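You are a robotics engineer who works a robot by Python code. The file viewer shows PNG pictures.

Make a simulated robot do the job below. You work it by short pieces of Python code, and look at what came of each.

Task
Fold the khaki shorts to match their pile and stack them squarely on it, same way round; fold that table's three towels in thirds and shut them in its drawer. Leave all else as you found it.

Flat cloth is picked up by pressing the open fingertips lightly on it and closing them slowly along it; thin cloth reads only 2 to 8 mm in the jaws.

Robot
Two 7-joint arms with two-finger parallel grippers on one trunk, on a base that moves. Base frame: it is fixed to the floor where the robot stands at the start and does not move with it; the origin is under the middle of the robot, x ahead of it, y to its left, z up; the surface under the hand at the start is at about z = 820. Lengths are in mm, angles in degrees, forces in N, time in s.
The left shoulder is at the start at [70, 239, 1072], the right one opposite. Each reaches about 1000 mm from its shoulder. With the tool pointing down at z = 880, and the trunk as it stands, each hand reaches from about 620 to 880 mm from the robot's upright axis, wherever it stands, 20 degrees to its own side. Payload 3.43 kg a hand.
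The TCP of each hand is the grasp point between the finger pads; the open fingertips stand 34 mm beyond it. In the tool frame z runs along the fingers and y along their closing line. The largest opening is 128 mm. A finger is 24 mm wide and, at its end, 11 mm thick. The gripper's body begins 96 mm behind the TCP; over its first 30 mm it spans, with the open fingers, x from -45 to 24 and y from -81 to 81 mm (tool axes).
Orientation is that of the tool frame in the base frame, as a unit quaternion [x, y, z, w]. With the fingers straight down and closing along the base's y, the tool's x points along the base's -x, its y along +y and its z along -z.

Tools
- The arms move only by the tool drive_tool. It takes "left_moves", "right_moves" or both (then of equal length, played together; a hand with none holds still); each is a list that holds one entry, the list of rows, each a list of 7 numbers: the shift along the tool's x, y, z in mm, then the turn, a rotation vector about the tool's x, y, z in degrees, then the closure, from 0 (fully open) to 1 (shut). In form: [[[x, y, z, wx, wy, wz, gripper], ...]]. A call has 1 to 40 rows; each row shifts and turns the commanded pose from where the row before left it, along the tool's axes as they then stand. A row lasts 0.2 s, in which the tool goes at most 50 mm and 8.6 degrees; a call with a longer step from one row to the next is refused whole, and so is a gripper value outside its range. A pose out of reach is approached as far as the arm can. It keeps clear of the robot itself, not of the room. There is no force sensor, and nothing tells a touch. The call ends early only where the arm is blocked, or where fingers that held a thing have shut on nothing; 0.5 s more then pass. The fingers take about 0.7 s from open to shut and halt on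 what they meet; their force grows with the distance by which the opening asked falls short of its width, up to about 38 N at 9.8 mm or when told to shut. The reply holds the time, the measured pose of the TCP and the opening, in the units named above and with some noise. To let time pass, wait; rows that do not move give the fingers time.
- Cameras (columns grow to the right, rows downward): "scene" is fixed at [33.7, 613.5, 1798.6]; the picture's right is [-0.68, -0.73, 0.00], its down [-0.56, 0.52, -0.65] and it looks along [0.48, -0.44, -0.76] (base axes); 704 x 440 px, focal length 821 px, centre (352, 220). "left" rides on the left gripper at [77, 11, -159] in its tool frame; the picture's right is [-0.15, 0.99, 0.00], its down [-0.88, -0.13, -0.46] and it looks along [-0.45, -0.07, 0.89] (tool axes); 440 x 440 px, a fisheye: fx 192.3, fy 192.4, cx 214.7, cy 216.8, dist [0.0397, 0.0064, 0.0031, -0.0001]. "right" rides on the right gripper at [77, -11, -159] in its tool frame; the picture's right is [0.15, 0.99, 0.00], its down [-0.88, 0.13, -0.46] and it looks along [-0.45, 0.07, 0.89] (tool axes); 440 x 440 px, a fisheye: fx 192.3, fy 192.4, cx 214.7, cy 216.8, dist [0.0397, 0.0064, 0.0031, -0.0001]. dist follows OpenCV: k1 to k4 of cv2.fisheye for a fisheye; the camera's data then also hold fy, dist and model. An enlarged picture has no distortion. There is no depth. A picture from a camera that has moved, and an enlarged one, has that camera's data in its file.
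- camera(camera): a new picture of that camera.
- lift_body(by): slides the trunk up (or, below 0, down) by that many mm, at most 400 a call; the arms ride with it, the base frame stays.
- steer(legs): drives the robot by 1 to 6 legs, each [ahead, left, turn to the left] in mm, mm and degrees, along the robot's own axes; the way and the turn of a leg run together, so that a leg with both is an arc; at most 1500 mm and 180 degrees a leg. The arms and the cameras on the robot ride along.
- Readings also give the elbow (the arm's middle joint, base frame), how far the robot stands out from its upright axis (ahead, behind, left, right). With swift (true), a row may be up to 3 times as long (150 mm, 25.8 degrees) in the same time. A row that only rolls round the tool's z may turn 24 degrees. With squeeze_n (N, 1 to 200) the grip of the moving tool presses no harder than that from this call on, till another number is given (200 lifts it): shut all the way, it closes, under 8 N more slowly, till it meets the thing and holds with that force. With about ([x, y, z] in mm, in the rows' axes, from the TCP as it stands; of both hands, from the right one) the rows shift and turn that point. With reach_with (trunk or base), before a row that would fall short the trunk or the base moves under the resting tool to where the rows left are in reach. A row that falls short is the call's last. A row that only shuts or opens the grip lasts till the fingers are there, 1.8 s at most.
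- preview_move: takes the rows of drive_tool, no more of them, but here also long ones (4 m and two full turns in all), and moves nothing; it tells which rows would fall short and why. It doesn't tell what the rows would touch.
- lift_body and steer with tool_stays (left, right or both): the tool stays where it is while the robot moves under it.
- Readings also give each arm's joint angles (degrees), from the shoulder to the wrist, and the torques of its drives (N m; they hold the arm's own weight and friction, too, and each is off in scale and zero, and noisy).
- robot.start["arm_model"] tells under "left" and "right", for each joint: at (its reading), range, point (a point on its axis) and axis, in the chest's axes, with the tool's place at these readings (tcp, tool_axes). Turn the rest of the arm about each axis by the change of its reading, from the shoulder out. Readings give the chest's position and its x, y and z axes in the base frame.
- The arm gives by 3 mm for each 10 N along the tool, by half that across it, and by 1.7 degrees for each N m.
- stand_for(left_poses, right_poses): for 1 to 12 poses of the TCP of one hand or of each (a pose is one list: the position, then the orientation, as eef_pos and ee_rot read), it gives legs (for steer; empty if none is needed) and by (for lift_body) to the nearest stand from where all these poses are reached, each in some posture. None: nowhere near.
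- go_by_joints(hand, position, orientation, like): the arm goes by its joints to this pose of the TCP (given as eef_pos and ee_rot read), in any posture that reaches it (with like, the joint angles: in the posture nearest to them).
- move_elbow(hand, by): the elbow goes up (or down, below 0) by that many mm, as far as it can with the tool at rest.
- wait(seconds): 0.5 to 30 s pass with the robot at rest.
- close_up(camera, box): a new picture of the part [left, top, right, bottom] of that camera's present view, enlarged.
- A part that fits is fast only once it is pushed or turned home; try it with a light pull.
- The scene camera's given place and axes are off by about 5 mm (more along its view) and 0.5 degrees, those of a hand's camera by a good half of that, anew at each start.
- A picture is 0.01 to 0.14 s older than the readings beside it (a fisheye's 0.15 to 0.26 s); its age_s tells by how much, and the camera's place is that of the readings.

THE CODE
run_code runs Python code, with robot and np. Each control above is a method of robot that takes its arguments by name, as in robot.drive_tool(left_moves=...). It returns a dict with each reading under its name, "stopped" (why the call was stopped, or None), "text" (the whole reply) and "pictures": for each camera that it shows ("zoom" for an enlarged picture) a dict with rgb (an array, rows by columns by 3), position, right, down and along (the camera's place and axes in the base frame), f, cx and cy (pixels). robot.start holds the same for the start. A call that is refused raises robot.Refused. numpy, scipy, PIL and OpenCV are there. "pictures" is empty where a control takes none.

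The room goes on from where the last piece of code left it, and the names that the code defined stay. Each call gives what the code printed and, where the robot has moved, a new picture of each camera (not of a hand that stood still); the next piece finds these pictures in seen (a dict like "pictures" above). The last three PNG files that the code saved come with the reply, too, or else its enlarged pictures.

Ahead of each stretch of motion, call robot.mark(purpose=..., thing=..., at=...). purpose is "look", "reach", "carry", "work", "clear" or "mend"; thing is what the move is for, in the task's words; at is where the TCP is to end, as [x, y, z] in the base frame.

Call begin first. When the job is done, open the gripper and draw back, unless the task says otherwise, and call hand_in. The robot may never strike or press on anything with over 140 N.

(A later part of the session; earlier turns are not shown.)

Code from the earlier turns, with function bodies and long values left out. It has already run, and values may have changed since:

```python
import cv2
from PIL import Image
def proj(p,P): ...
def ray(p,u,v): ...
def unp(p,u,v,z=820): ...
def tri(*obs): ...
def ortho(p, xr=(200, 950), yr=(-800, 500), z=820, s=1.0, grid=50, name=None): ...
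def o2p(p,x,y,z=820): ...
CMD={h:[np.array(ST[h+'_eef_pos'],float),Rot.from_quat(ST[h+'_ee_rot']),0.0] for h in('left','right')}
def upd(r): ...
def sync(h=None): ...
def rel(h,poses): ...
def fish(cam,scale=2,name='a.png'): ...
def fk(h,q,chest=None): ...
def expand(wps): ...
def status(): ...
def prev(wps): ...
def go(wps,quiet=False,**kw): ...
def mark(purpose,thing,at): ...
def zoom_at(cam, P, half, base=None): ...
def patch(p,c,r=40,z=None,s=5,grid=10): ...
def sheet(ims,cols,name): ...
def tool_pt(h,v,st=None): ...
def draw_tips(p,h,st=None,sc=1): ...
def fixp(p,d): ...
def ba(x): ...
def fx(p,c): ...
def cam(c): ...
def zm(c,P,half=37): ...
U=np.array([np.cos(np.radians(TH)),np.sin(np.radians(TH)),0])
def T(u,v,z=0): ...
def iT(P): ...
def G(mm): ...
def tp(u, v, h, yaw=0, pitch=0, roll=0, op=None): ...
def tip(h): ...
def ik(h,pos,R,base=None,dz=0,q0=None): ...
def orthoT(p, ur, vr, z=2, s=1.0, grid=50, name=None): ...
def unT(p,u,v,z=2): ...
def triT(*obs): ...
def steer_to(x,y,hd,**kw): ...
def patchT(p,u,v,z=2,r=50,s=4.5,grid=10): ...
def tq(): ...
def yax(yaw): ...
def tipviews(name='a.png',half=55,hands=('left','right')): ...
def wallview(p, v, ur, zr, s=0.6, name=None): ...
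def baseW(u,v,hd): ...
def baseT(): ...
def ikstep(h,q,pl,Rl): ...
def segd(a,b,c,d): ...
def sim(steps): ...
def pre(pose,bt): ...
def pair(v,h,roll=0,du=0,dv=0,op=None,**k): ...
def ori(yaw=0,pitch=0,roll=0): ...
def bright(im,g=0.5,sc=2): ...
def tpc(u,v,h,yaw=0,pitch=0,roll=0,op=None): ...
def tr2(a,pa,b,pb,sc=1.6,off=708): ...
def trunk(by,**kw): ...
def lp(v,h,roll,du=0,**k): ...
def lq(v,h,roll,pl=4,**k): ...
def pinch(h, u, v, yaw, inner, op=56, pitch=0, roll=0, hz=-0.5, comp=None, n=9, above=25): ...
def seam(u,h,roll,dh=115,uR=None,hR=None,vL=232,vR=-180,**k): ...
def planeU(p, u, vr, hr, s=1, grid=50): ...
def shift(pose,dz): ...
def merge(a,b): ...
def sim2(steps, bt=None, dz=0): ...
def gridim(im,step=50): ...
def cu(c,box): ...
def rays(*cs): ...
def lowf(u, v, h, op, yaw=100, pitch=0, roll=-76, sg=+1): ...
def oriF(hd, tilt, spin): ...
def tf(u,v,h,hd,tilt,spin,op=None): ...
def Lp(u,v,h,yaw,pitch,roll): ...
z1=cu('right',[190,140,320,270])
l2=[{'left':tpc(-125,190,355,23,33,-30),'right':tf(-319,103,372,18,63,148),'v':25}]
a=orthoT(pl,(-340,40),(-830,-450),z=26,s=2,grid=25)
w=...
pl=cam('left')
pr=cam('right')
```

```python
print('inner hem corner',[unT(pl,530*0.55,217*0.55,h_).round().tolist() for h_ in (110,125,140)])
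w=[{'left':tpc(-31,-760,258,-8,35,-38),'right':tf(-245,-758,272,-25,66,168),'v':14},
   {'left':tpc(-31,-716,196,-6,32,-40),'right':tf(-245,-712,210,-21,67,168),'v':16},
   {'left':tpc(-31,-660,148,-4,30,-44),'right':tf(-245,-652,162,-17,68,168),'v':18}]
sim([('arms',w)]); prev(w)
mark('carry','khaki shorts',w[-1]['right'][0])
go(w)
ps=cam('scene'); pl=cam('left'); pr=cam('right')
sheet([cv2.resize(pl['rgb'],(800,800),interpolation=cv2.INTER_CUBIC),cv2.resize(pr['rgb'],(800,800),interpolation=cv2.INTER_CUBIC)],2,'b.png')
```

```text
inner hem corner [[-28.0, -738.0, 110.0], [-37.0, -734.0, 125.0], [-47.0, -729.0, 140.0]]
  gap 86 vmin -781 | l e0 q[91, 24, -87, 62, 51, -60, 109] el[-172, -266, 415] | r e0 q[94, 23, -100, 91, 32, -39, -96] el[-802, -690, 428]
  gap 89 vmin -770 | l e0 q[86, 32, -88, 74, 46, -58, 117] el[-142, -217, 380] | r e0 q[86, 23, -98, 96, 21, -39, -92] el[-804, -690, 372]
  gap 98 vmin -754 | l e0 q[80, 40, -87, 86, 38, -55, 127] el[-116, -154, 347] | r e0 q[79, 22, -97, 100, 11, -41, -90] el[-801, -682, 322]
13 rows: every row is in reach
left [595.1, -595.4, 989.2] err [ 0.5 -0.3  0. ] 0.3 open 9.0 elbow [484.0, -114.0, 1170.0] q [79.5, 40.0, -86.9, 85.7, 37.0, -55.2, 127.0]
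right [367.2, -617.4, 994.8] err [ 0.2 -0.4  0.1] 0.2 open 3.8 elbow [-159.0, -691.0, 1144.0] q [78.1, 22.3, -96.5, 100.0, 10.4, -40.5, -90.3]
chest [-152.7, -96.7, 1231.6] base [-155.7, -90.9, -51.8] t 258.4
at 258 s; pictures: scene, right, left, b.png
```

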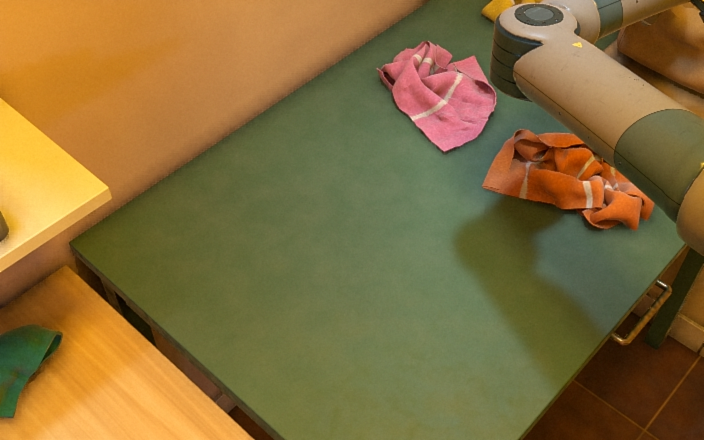

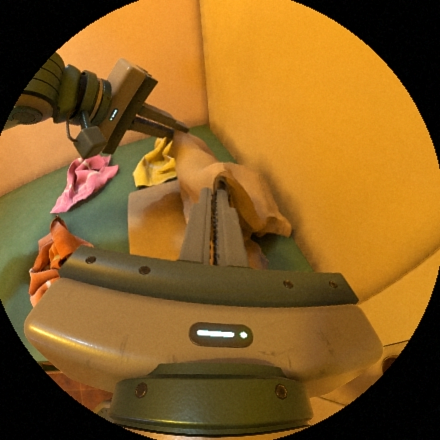

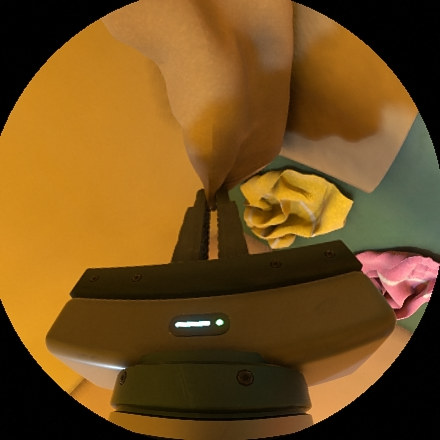

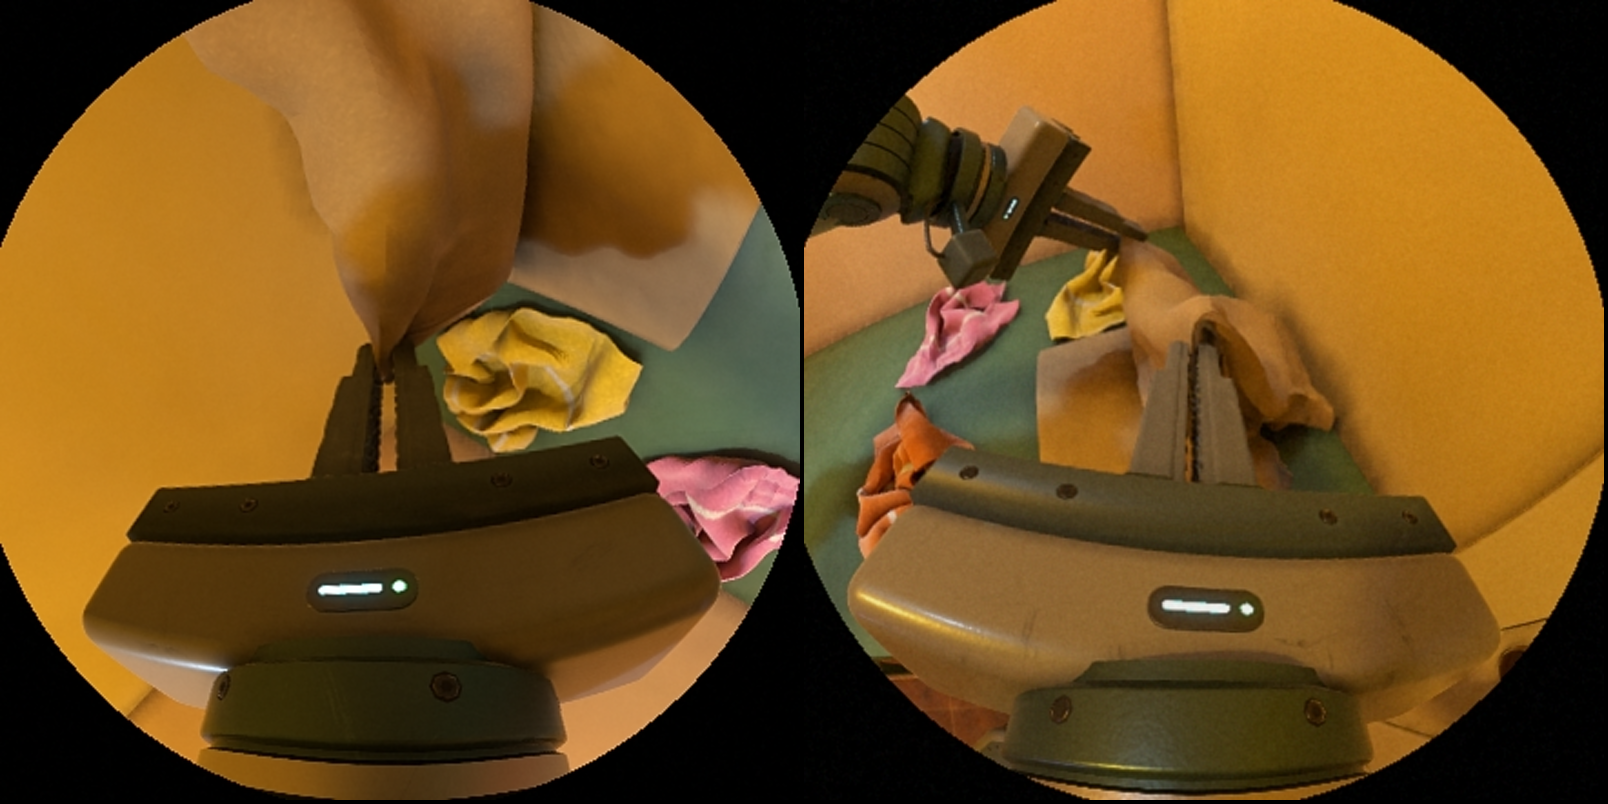

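```python
w=[{'left':tpc(-31,-600,105,-2,27,-48),'right':tf(-245,-590,118,-12,70,165),'v':18},
   {'left':tpc(-31,-542,60,0,24,-52),'right':tf(-245,-530,70,-7,73,160),'v':16}]
sim([('arms',w)]); prev(w)
mark('carry','khaki shorts',w[-1]['right'][0])
go(w)
ps=cam('scene'); pl=cam('left'); pr=cam('right')
sheet([cv2.resize(pl['rgb'],(800,800),interpolation=cv2.INTER_CUBIC),cv2.resize(pr['rgb'],(800,800),interpolation=cv2.INTER_CUBIC)],2,'b.png')
Image.fromarray(bright(zm('scene',T(-100,-600,40),80)['rgb'],0.8,2)).save('a.png')
```

```text
gap 100 vmin -743 | l e0 q[72, 49, -86, 95, 30, -50, 134] el[-104, -86, 319] | r e0 q[70, 21, -95, 103, 2, -40, -88] el[-802, -664, 265]
  gap 106 vmin -724 | l e0 q[64, 56, -84, 101, 20, -43, 143] el[-103, -22, 294] | r e0 q[60, 19, -92, 102, -9, -37, -84] el[-807, -634, 197]
10 rows: every row is in reach
left [587.5, -475.1, 899.6] err [ 0.5 -0.7  0.5] 0.2 open 9.0 elbow [488.0, 17.0, 1118.0] q [64.1, 55.6, -84.1, 100.5, 19.4, -43.7, 143.0]
right [355.9, -501.3, 900.0] err [-0.  -0.5  0.1] 0.2 open 3.8 elbow [-170.0, -644.0, 1019.0] q [59.2, 19.4, -91.6, 101.8, -9.9, -36.2, -84.3]
chest [-152.8, -95.5, 1231.9] base [-155.7, -90.9, -51.8] t 260.8
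at 261 s; pictures: scene, right, left, b.png, a.png
```

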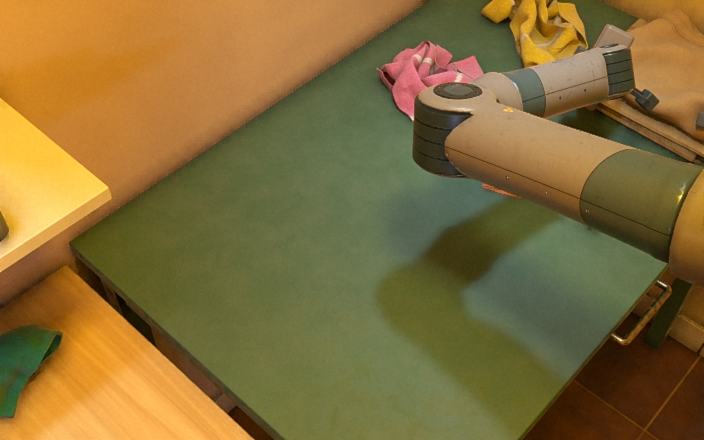

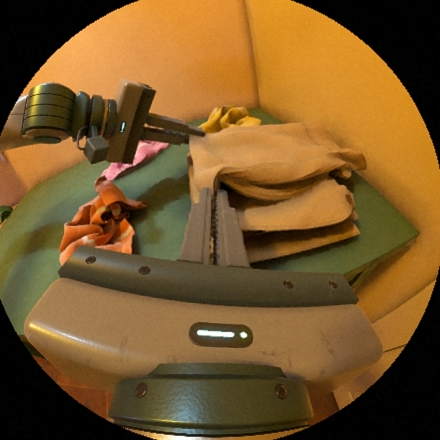

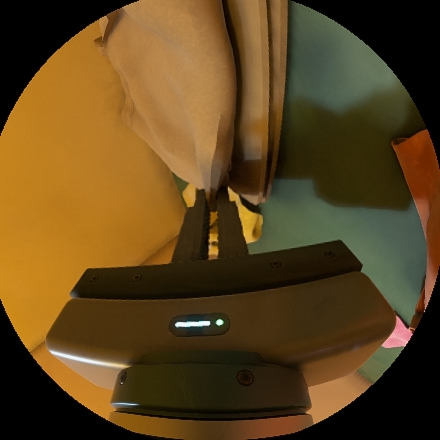

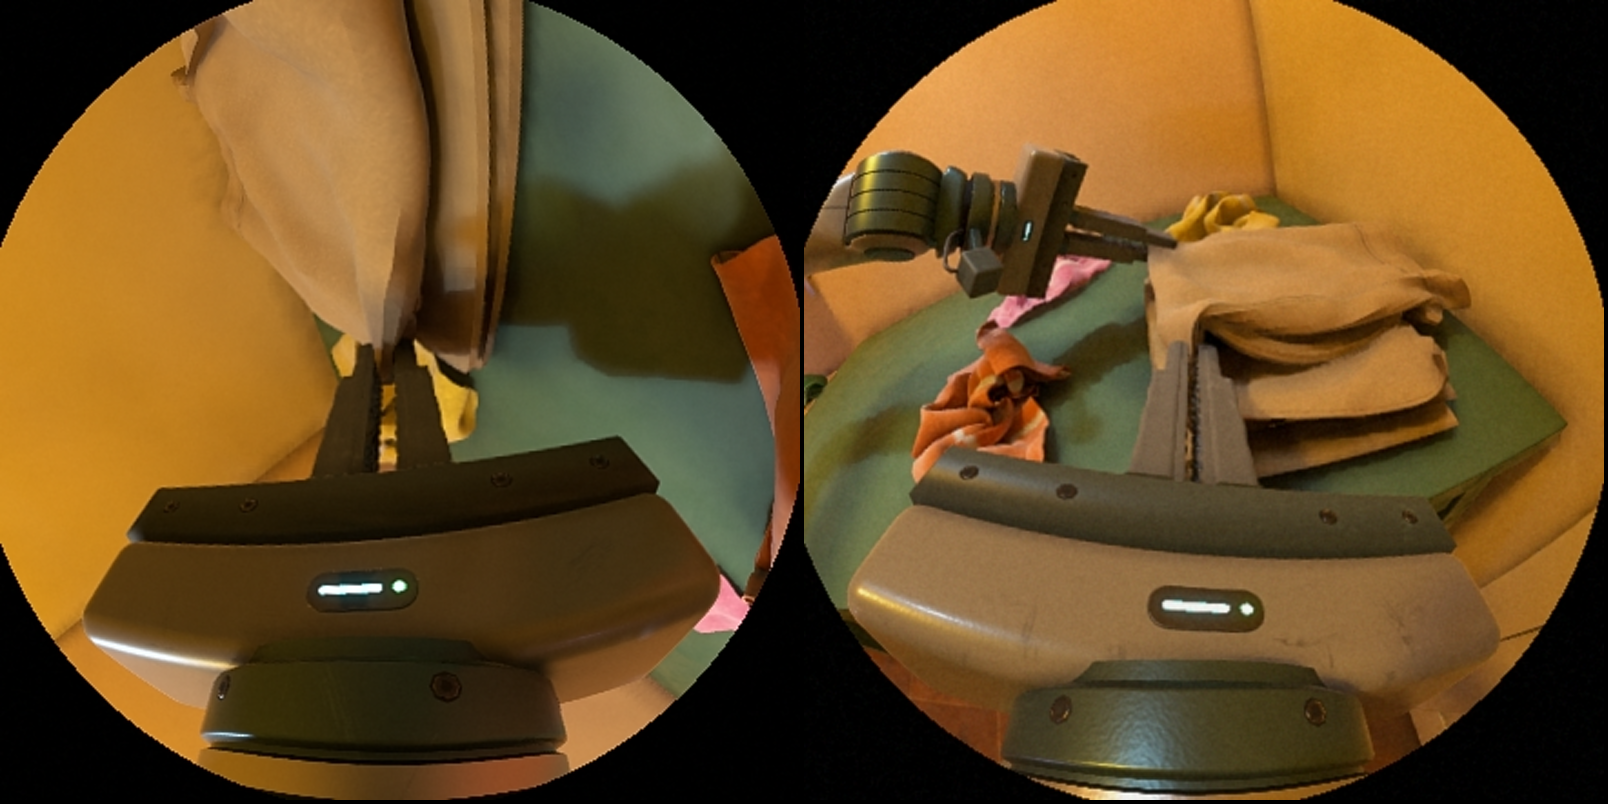

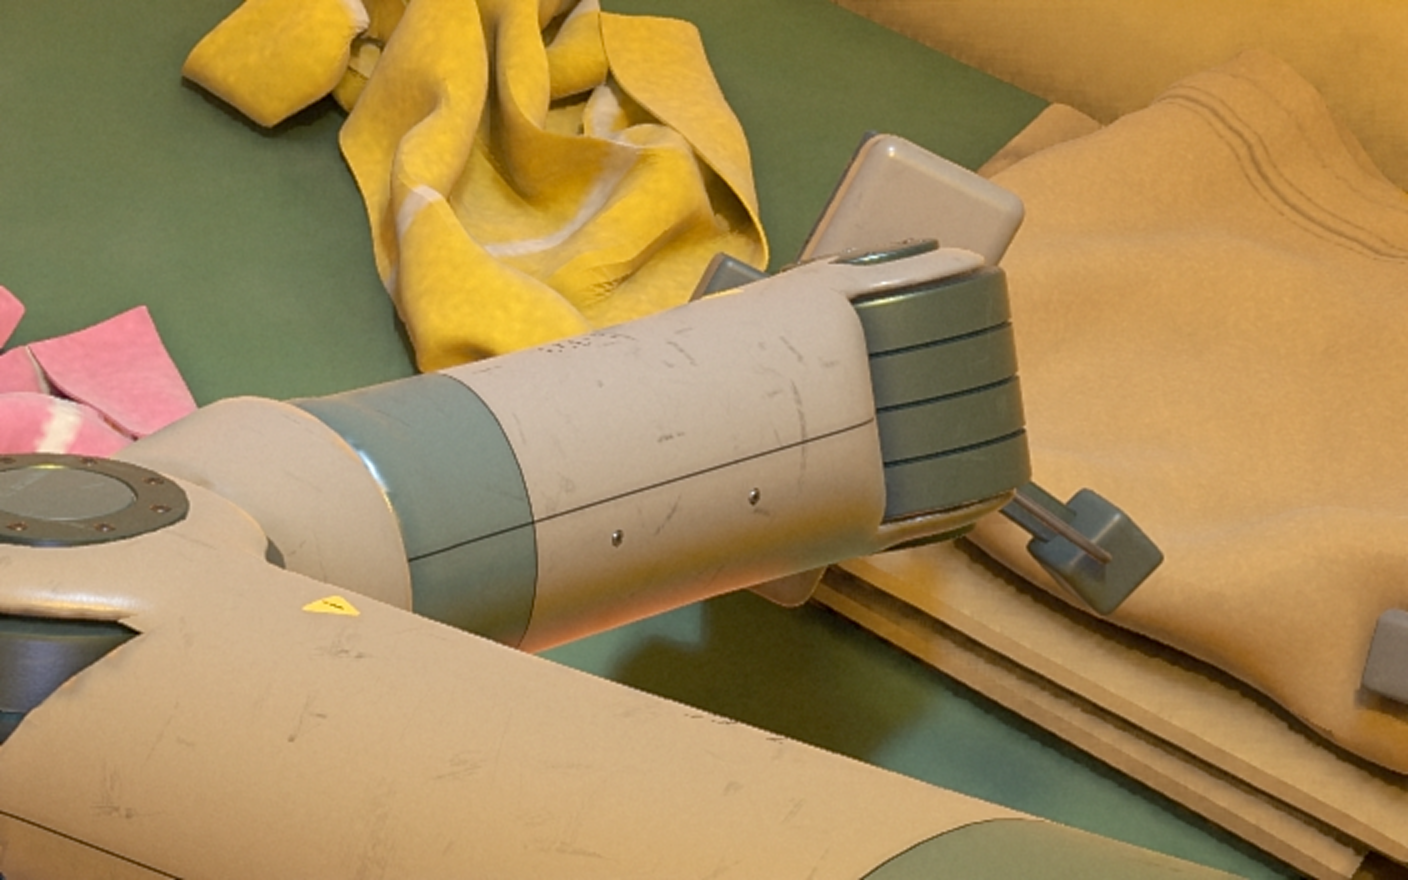

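```python
zs=zm('scene',T(-100,-600,40),80)
zr=cu('right',[170,100,390,290]); zr2=cu('right',[290,110,390,250]); zl=cu('left',[80,0,260,200])
Image.fromarray(gridim(bright(zr['rgb'],0.8,2.5))).save('a.png')
Image.fromarray(gridim(bright(zl['rgb'],0.8,2))).save('b.png')
a=orthoT(zs,(-340,40),(-860,-450),z=45,s=2,grid=25); b=orthoT(zr,(-340,40),(-860,-450),z=40,s=2,grid=25)
sheet([np.array(a),np.array(b)],2,'c.png')
```

```text
at 261 s; pictures: a.png, b.png, c.png
```

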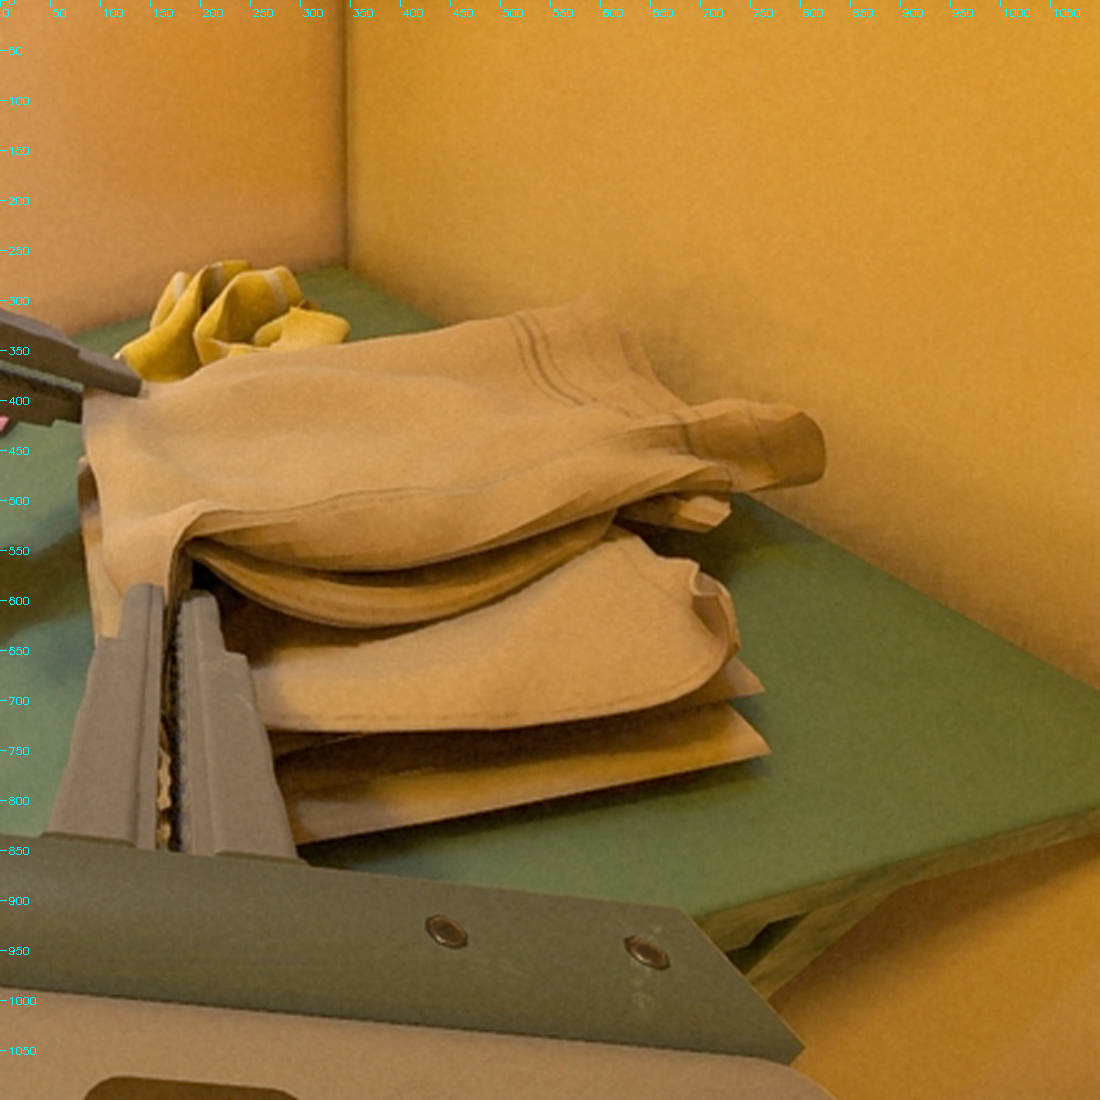

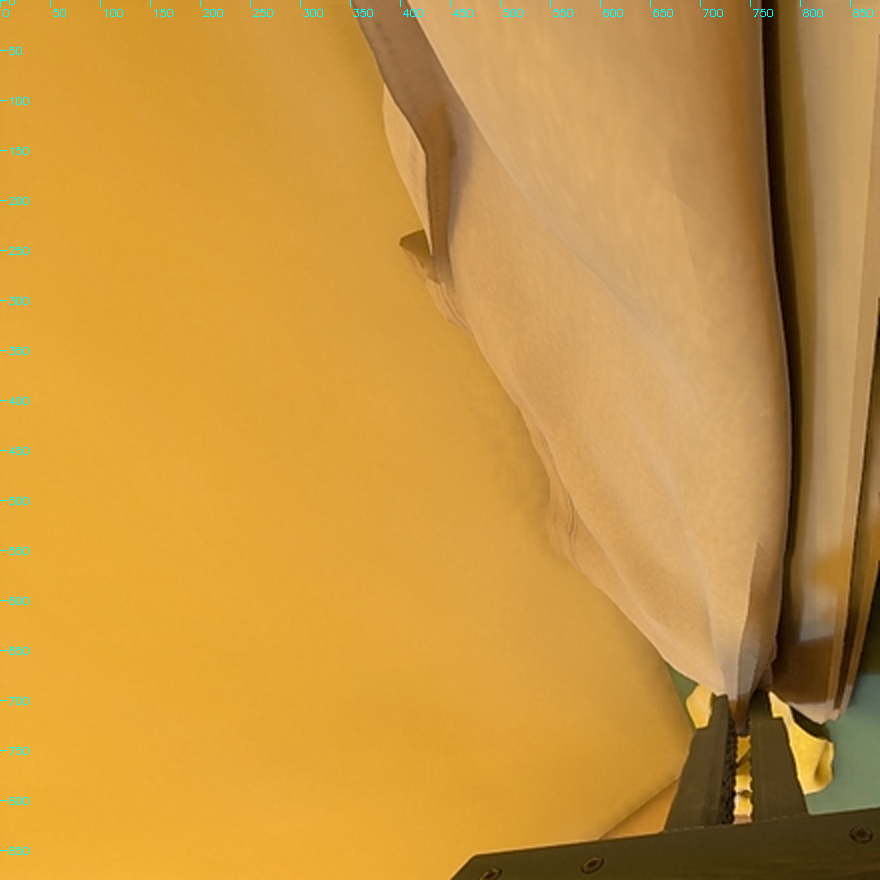

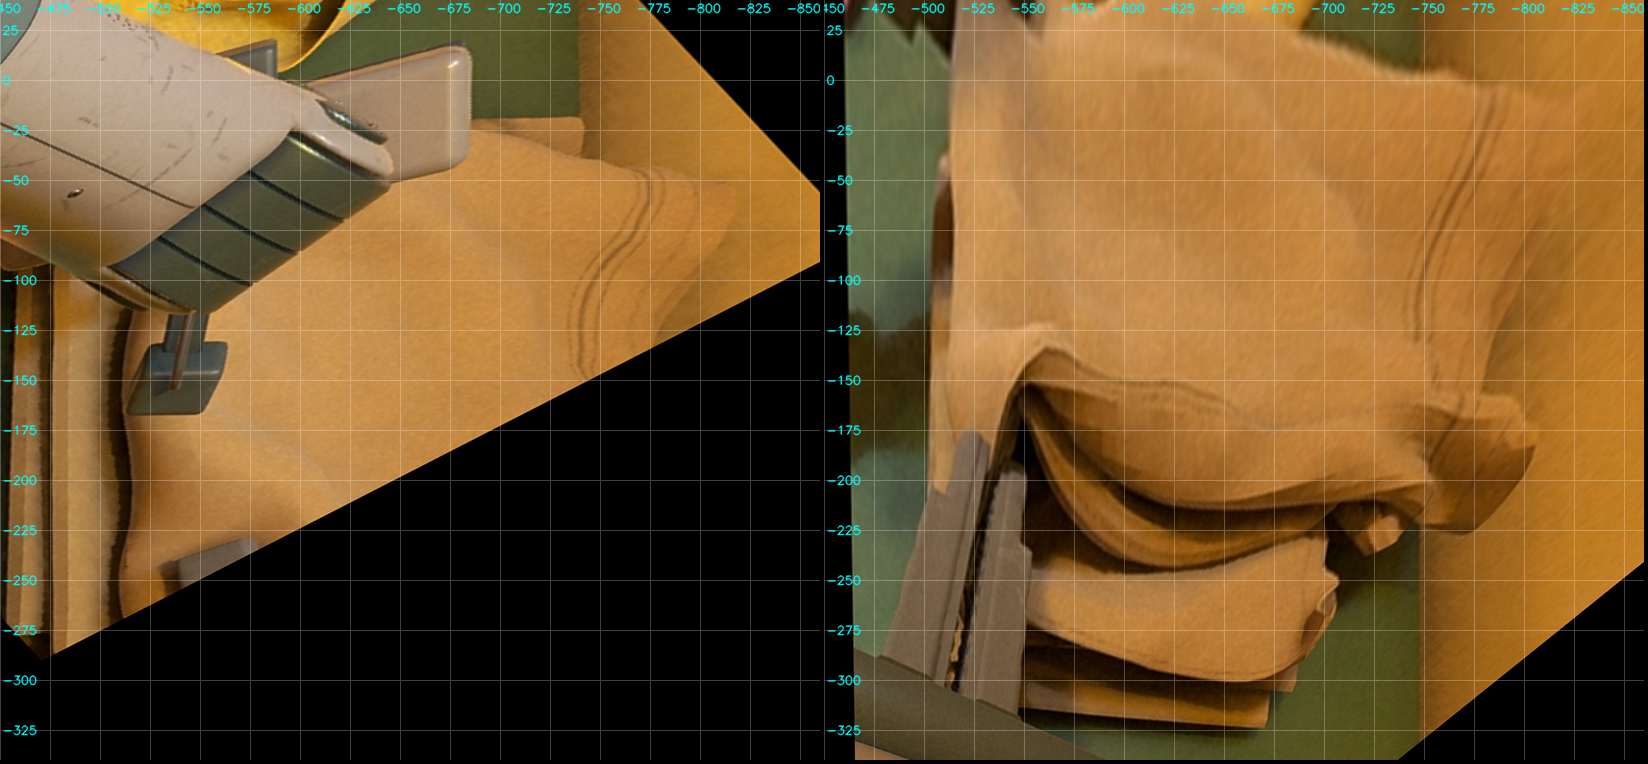

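```python
print('spine waist top',rays((zs['position'],T(-52,-818,45)),(zr['position'],T(-4,-828,40))))
print('spine waist seam',rays((zs['position'],T(-46,-772,45)),(zr['position'],T(-3,-785,40))))
print('B corner',tri((zr,790/2.5,403/2.5),(zl,405/2,237/2)), iT(tri((zr,790/2.5,403/2.5),(zl,405/2,237/2))[0]))
for nm,px,hs_ in [('A waist corner',(728,510),(30,40,50)),('A hem corner',(695,565),(30,40,50)),('pile hem top',(765,690),(15,18,21)),('pile hem low',(770,753),(2,5)),('B hip low',(400,570),(45,55)),('A hip low',(380,625),(35,45))]:
    print(nm,[unT(zr,px[0]/2.5,px[1]/2.5,h_).round().tolist() for h_ in hs_])
z7=cu('right',[300,125,380,205]); z8=cu('right',[310,170,380,240])
sheet([bright(z7['rgb'],0.8,1.8),bright(z8['rgb'],0.8,1.8)],2,'a.png')
```

```text
spine waist top [ -61.8 -786.    63.9]
spine waist seam [ -52.6 -753.    58.8]
B corner (array([ 430.6, -723.5,  885.7]), array([4.2, 4.2])) [-219.9 -753.9   65.7]
A waist corner [[-219.0, -749.0, 30.0], [-230.0, -736.0, 40.0], [-241.0, -722.0, 50.0]]
A hem corner [[-242.0, -717.0, 30.0], [-252.0, -706.0, 40.0], [-262.0, -695.0, 50.0]]
pile hem top [[-290.0, -709.0, 15.0], [-292.0, -706.0, 18.0], [-294.0, -703.0, 21.0]]
pile hem low [[-304.0, -704.0, 2.0], [-306.0, -701.0, 5.0]]
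B hip low [[-220.0, -618.0, 45.0], [-232.0, -612.0, 55.0]]
A hip low [[-235.0, -604.0, 35.0], [-245.0, -600.0, 45.0]]
at 261 s; pictures: a.png
```

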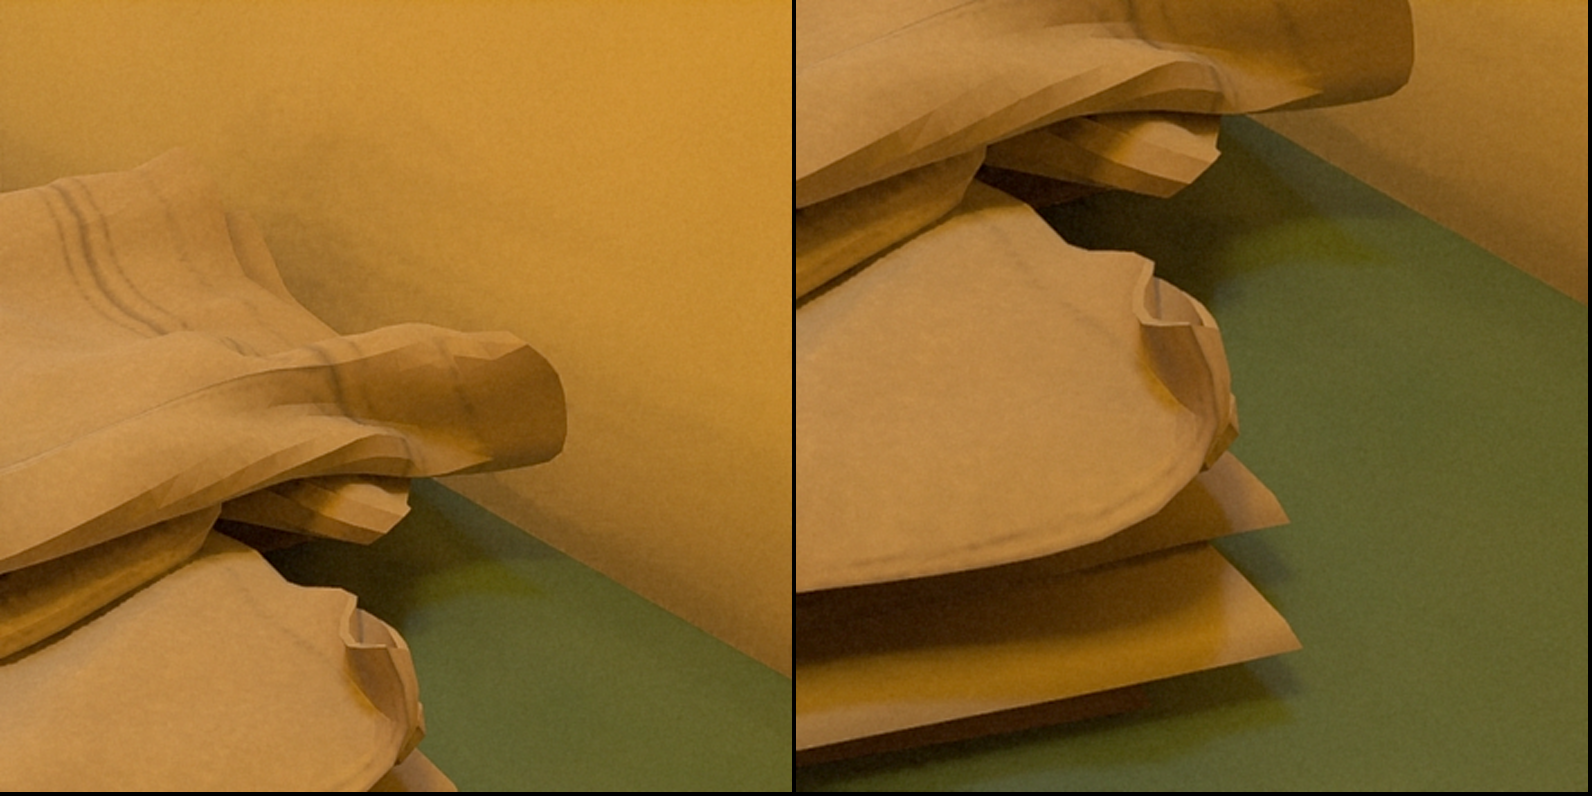

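```python
w=[{'left':tpc(-25,-519,44,0,22,-55),'right':tf(-241,-510,51,-3,76,150),'v':9}]
sim([('arms',w)]); prev(w)
mark('carry','khaki shorts',w[-1]['right'][0])
go(w)
ps=cam('scene'); pl=cam('left'); pr=cam('right')
zs=zm('scene',T(-100,-600,40),80); zr=cu('right',[170,100,390,290]); zl=cu('left',[140,40,320,240])
sheet([bright(zr['rgb'],0.8,2),bright(zl['rgb'],0.8,2)],2,'a.png')
Image.fromarray(bright(zs['rgb'],0.8,2)).save('b.png')
```

```text
gap 114 vmin -692 | l e0 q[60, 59, -83, 101, 15, -36, 146] el[-105, 9, 287] | r e0 q[52, 19, -87, 99, -13, -29, -79] el[-819, -609, 156]
4 rows: every row is in reach
left [592.6, -450.1, 882.8] err [ 0.4 -0.5  0.7] 0.3 open 9.0 elbow [483.0, 48.0, 1109.0] q [59.1, 59.0, -81.8, 100.5, 14.7, -36.3, 146.2]
right [357.7, -483.3, 880.0] err [-0.2 -0.5  0.8] 0.2 open 3.8 elbow [-182.0, -621.0, 979.0] q [52.2, 18.8, -86.5, 98.7, -13.8, -28.6, -79.0]
chest [-153.0, -95.2, 1231.9] base [-155.7, -90.9, -51.8] t 262.7
at 263 s; pictures: scene, right, left, a.png, b.png
```

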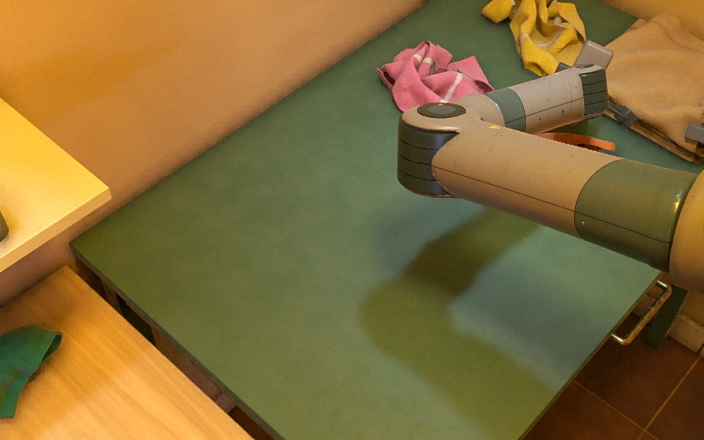

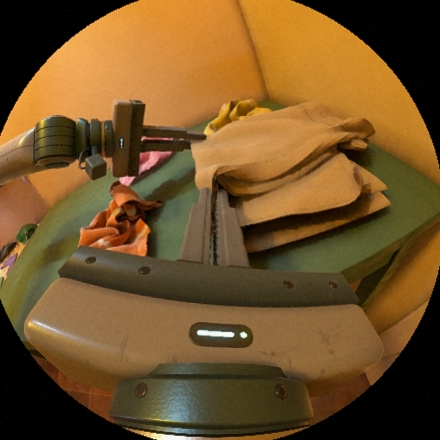

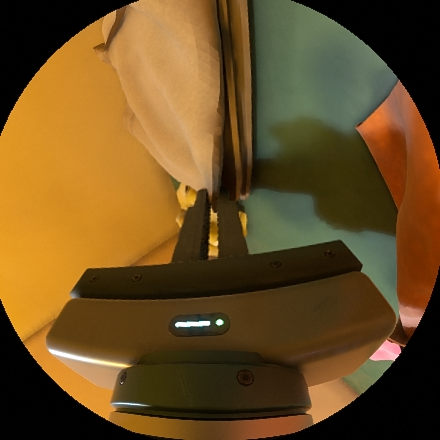

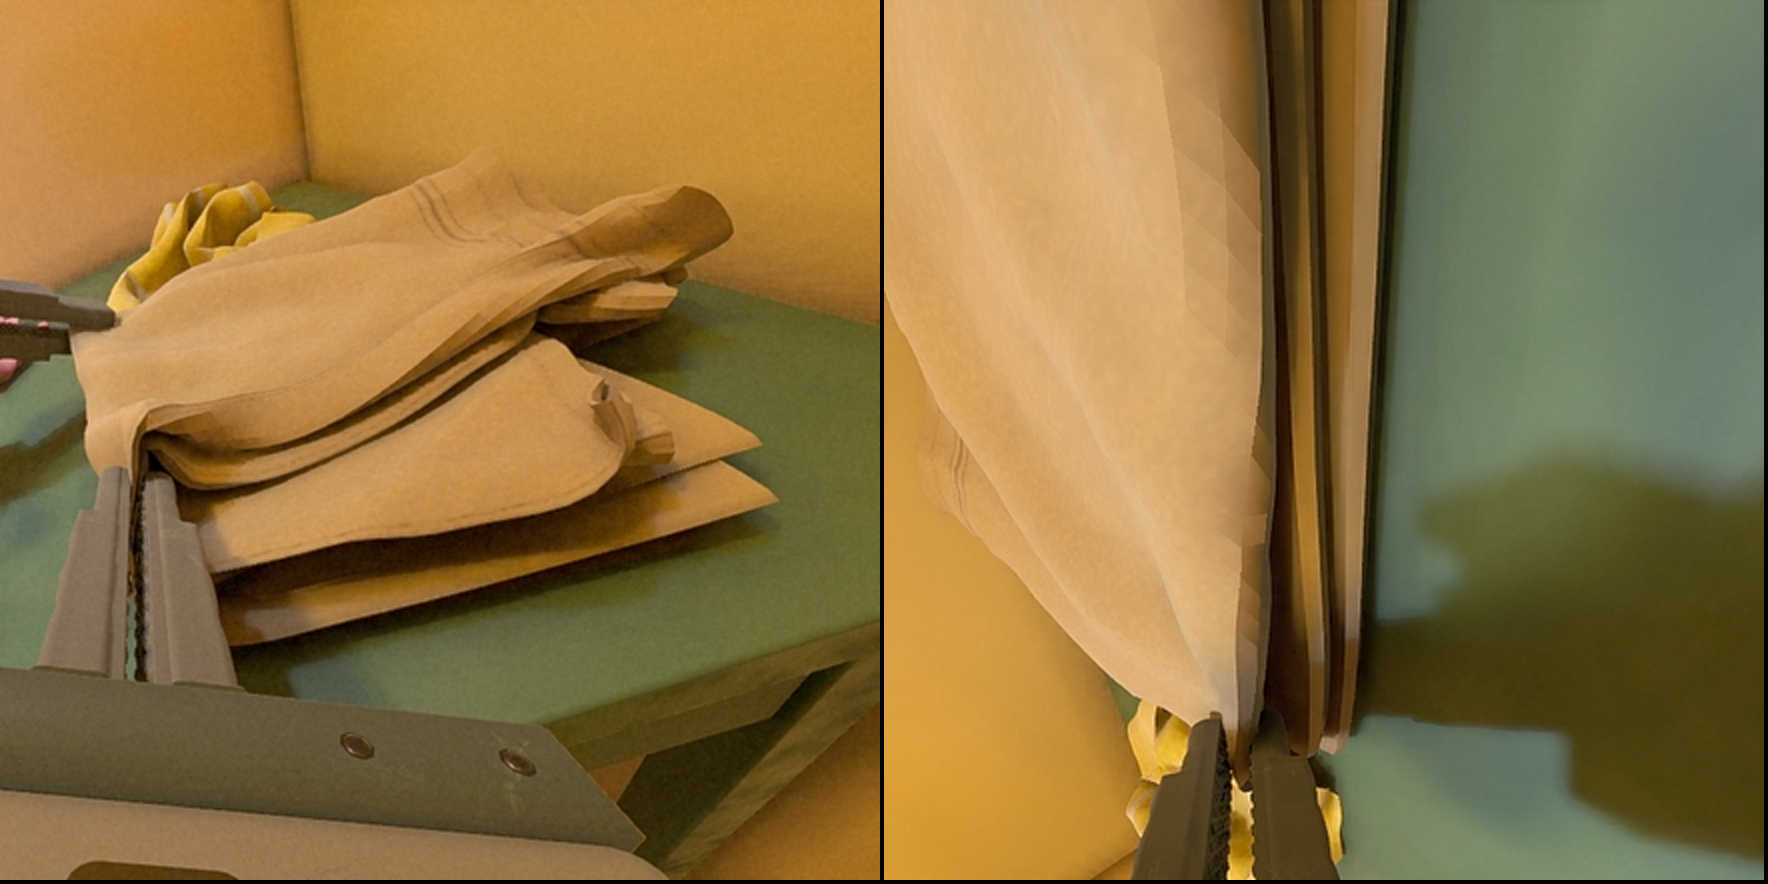

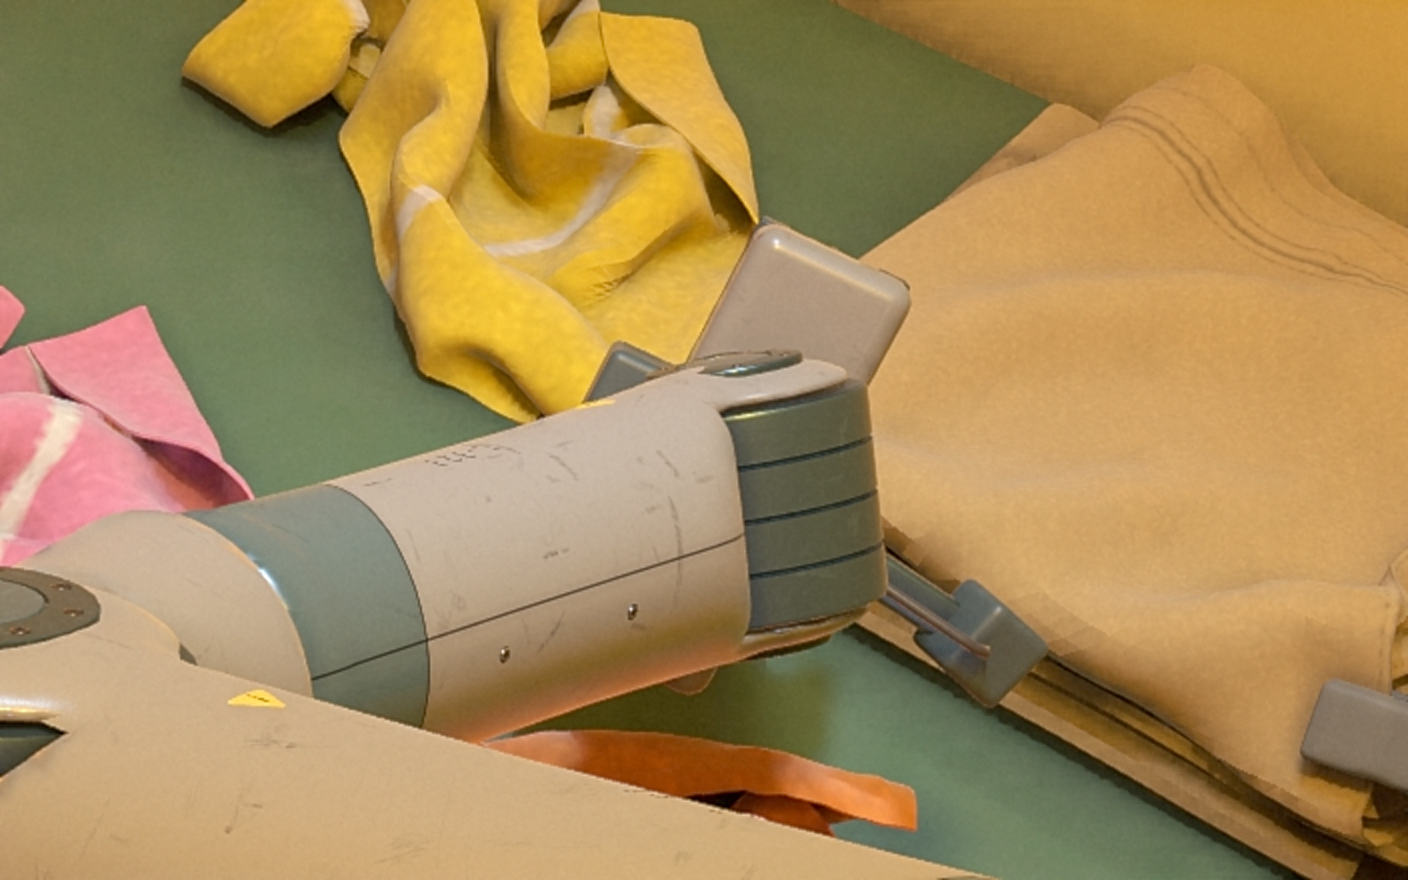

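```python
Rl=CMD['left'][1]; Rr=CMD['right'][1]
w=[{'left':(CMD['left'][0]+[0,0,2],Rl,G(26)),'right':(CMD['right'][0],Rr,G(15)),'n':3},
   {'left':(CMD['left'][0]+Rl.apply([0,0,-42])+[0,0,2],Rl,G(28)),'right':(CMD['right'][0]-46*U+[0,0,4],Rr,G(15)),'v':14},
   {'left':tpc(-60,-530,150,-18,25,-30,44),'right':tf(-330,-525,90,-8,68,150,30),'v':40},
   {'left':tpc(-60,-690,190,-45,24,-4,56),'right':tf(-340,-545,110,-15,62,150,40),'v':45}]
sim([('arms',w)]); prev(w)
mark('clear','khaki shorts',w[-1]['left'][0])
go(w)
ps=cam('scene'); pl=cam('left'); pr=cam('right')
zl=cu('left',[90,0,350,220]); zr=cu('right',[150,90,370,250])
a=orthoT(zl,(-360,40),(-850,-450),z=42,s=2,grid=25)
sheet([np.array(a),bright(zr['rgb'],0.8,2)],2,'a.png')
Image.fromarray(bright(zl['rgb'],0.8,2.4)).save('b.png')
```

```text
gap 123 vmin -673 | l e0 q[59, 59, -82, 101, 15, -36, 146] el[-105, 9, 287] | r e0 q[52, 19, -87, 99, -13, -29, -79] el[-819, -609, 156]
  gap 136 vmin -683 | l e0 q[59, 64, -82, 109, 15, -40, 147] el[-104, 42, 302] | r e0 q[51, 24, -87, 106, -14, -30, -79] el[-862, -618, 156]
  gap 183 vmin -720 | l e0 q[88, 56, -94, 102, 60, -56, 101] el[-89, -44, 395] | r e0 q[60, 29, -91, 118, 0, -46, -81] el[-872, -655, 214]
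  gap 227 vmin -731 | l e0 q[95, 23, -97, 55, 83, -69, 46] el[-176, -266, 440] | r e0 q[66, 27, -91, 121, 10, -58, -81] el[-854, -667, 244]
16 rows: every row is in reach
left [576.7, -637.7, 1041.5] err [ 0.7 -0.8  0.5] 0.2 open 56.5 elbow [435.0, -230.0, 1263.0] q [95.1, 23.5, -96.6, 54.9, 82.2, -68.8, 46.0]
right [265.3, -519.6, 945.5] err [-0.  -0.6 -0.5] 0.2 open 41.2 elbow [-212.0, -682.0, 1067.0] q [65.4, 27.5, -90.8, 121.5, 9.2, -58.2, -80.9]
chest [-153.2, -97.0, 1231.0] base [-155.7, -90.9, -51.8] t 268.6
at 269 s; pictures: scene, right, left, a.png, b.png
```

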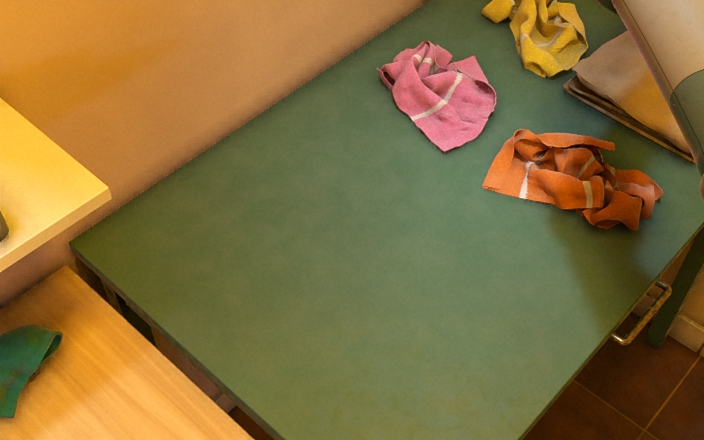

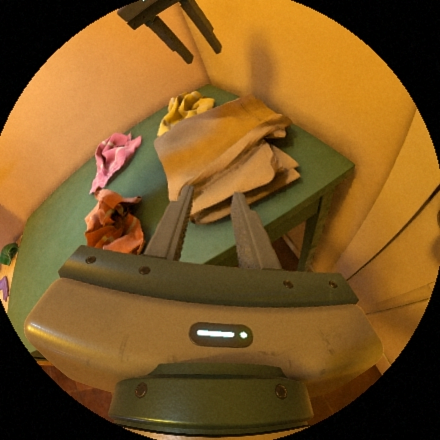

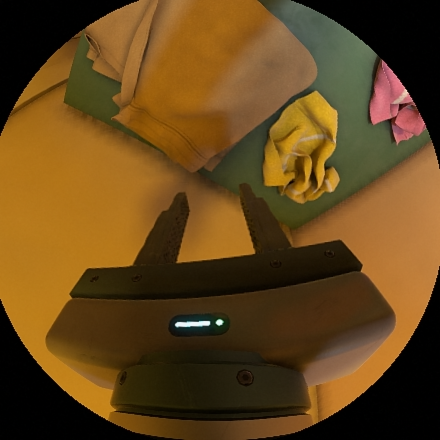

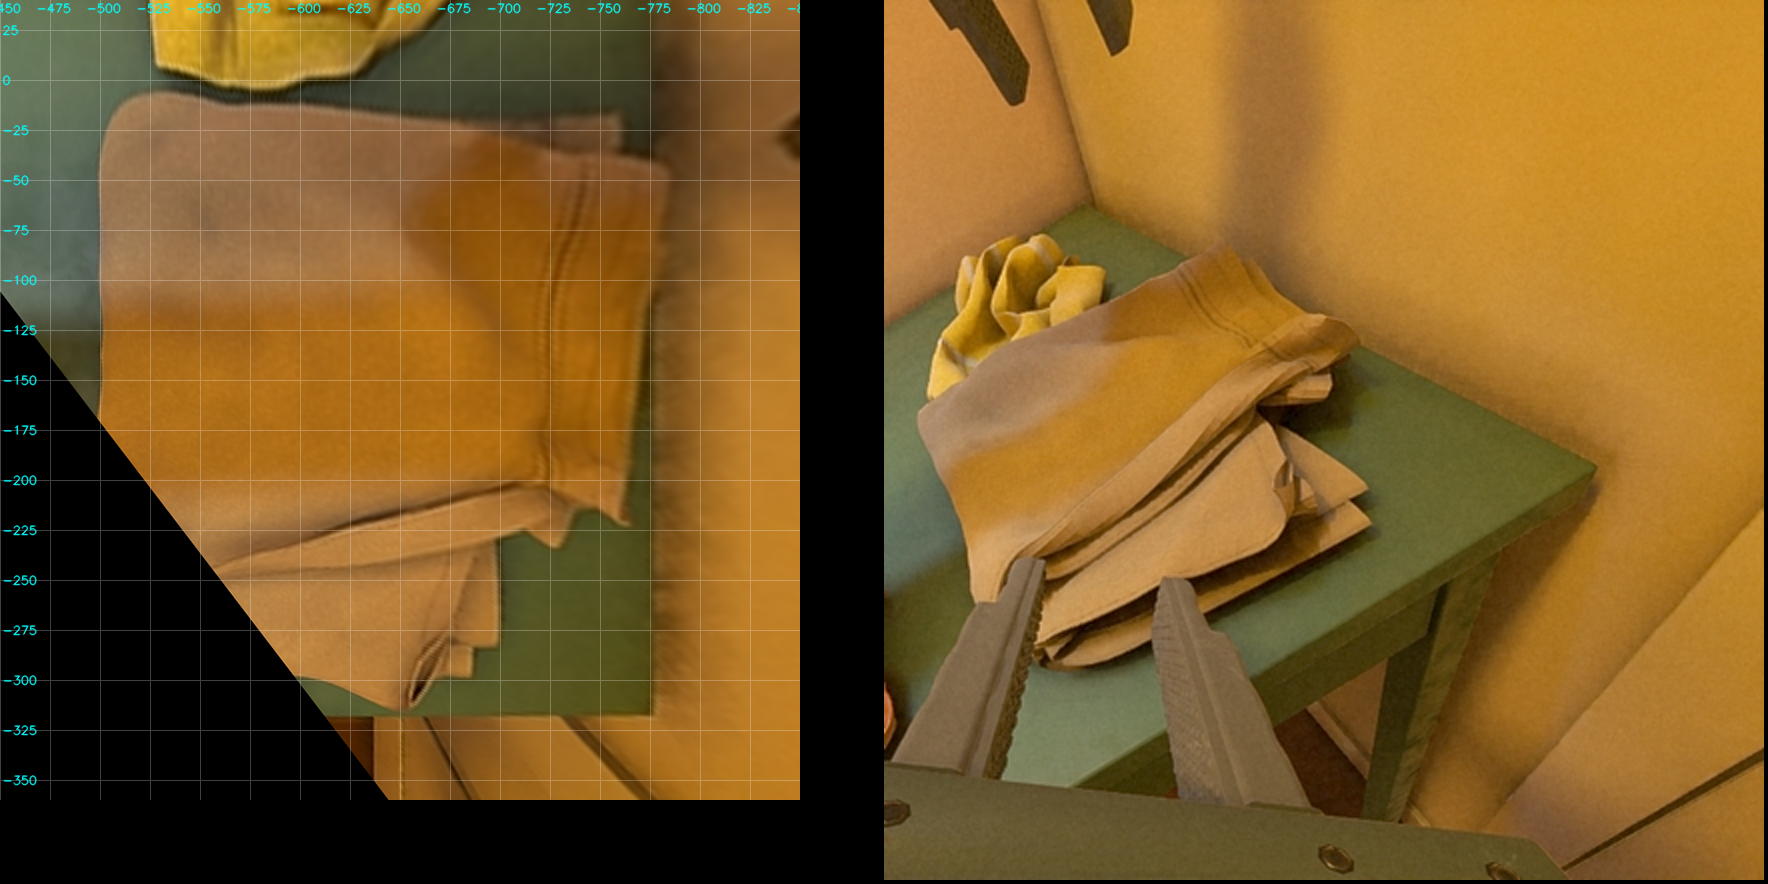

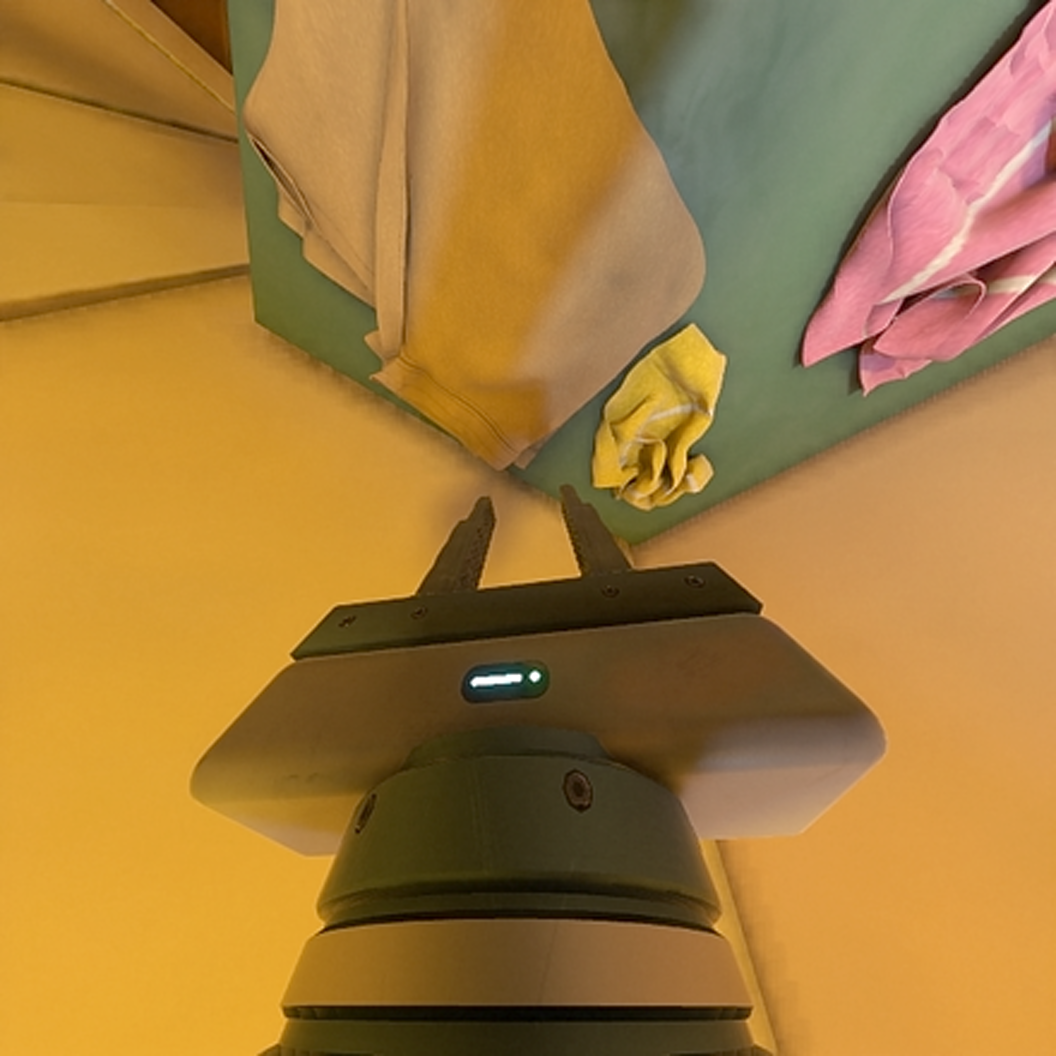

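```python
zl1=zm('left',T(-120,-750,50),55); zl2=zm('left',T(-260,-660,45),50)
zr1=zm('right',T(-140,-750,50),38); zr2=zm('right',T(-260,-620,45),60)
sheet([gridim(bright(z['rgb'],0.75,1.8)) for z in (zl1,zr1)],2,'a.png')
sheet([gridim(bright(z['rgb'],0.75,1.8)) for z in (zl2,zr2)],2,'b.png')
zs=zm('scene',T(-100,-520,30),50); Image.fromarray(bright(zs['rgb'],0.8,2)).save('c.png')
```

```text
at 269 s; pictures: a.png, b.png, c.png
```

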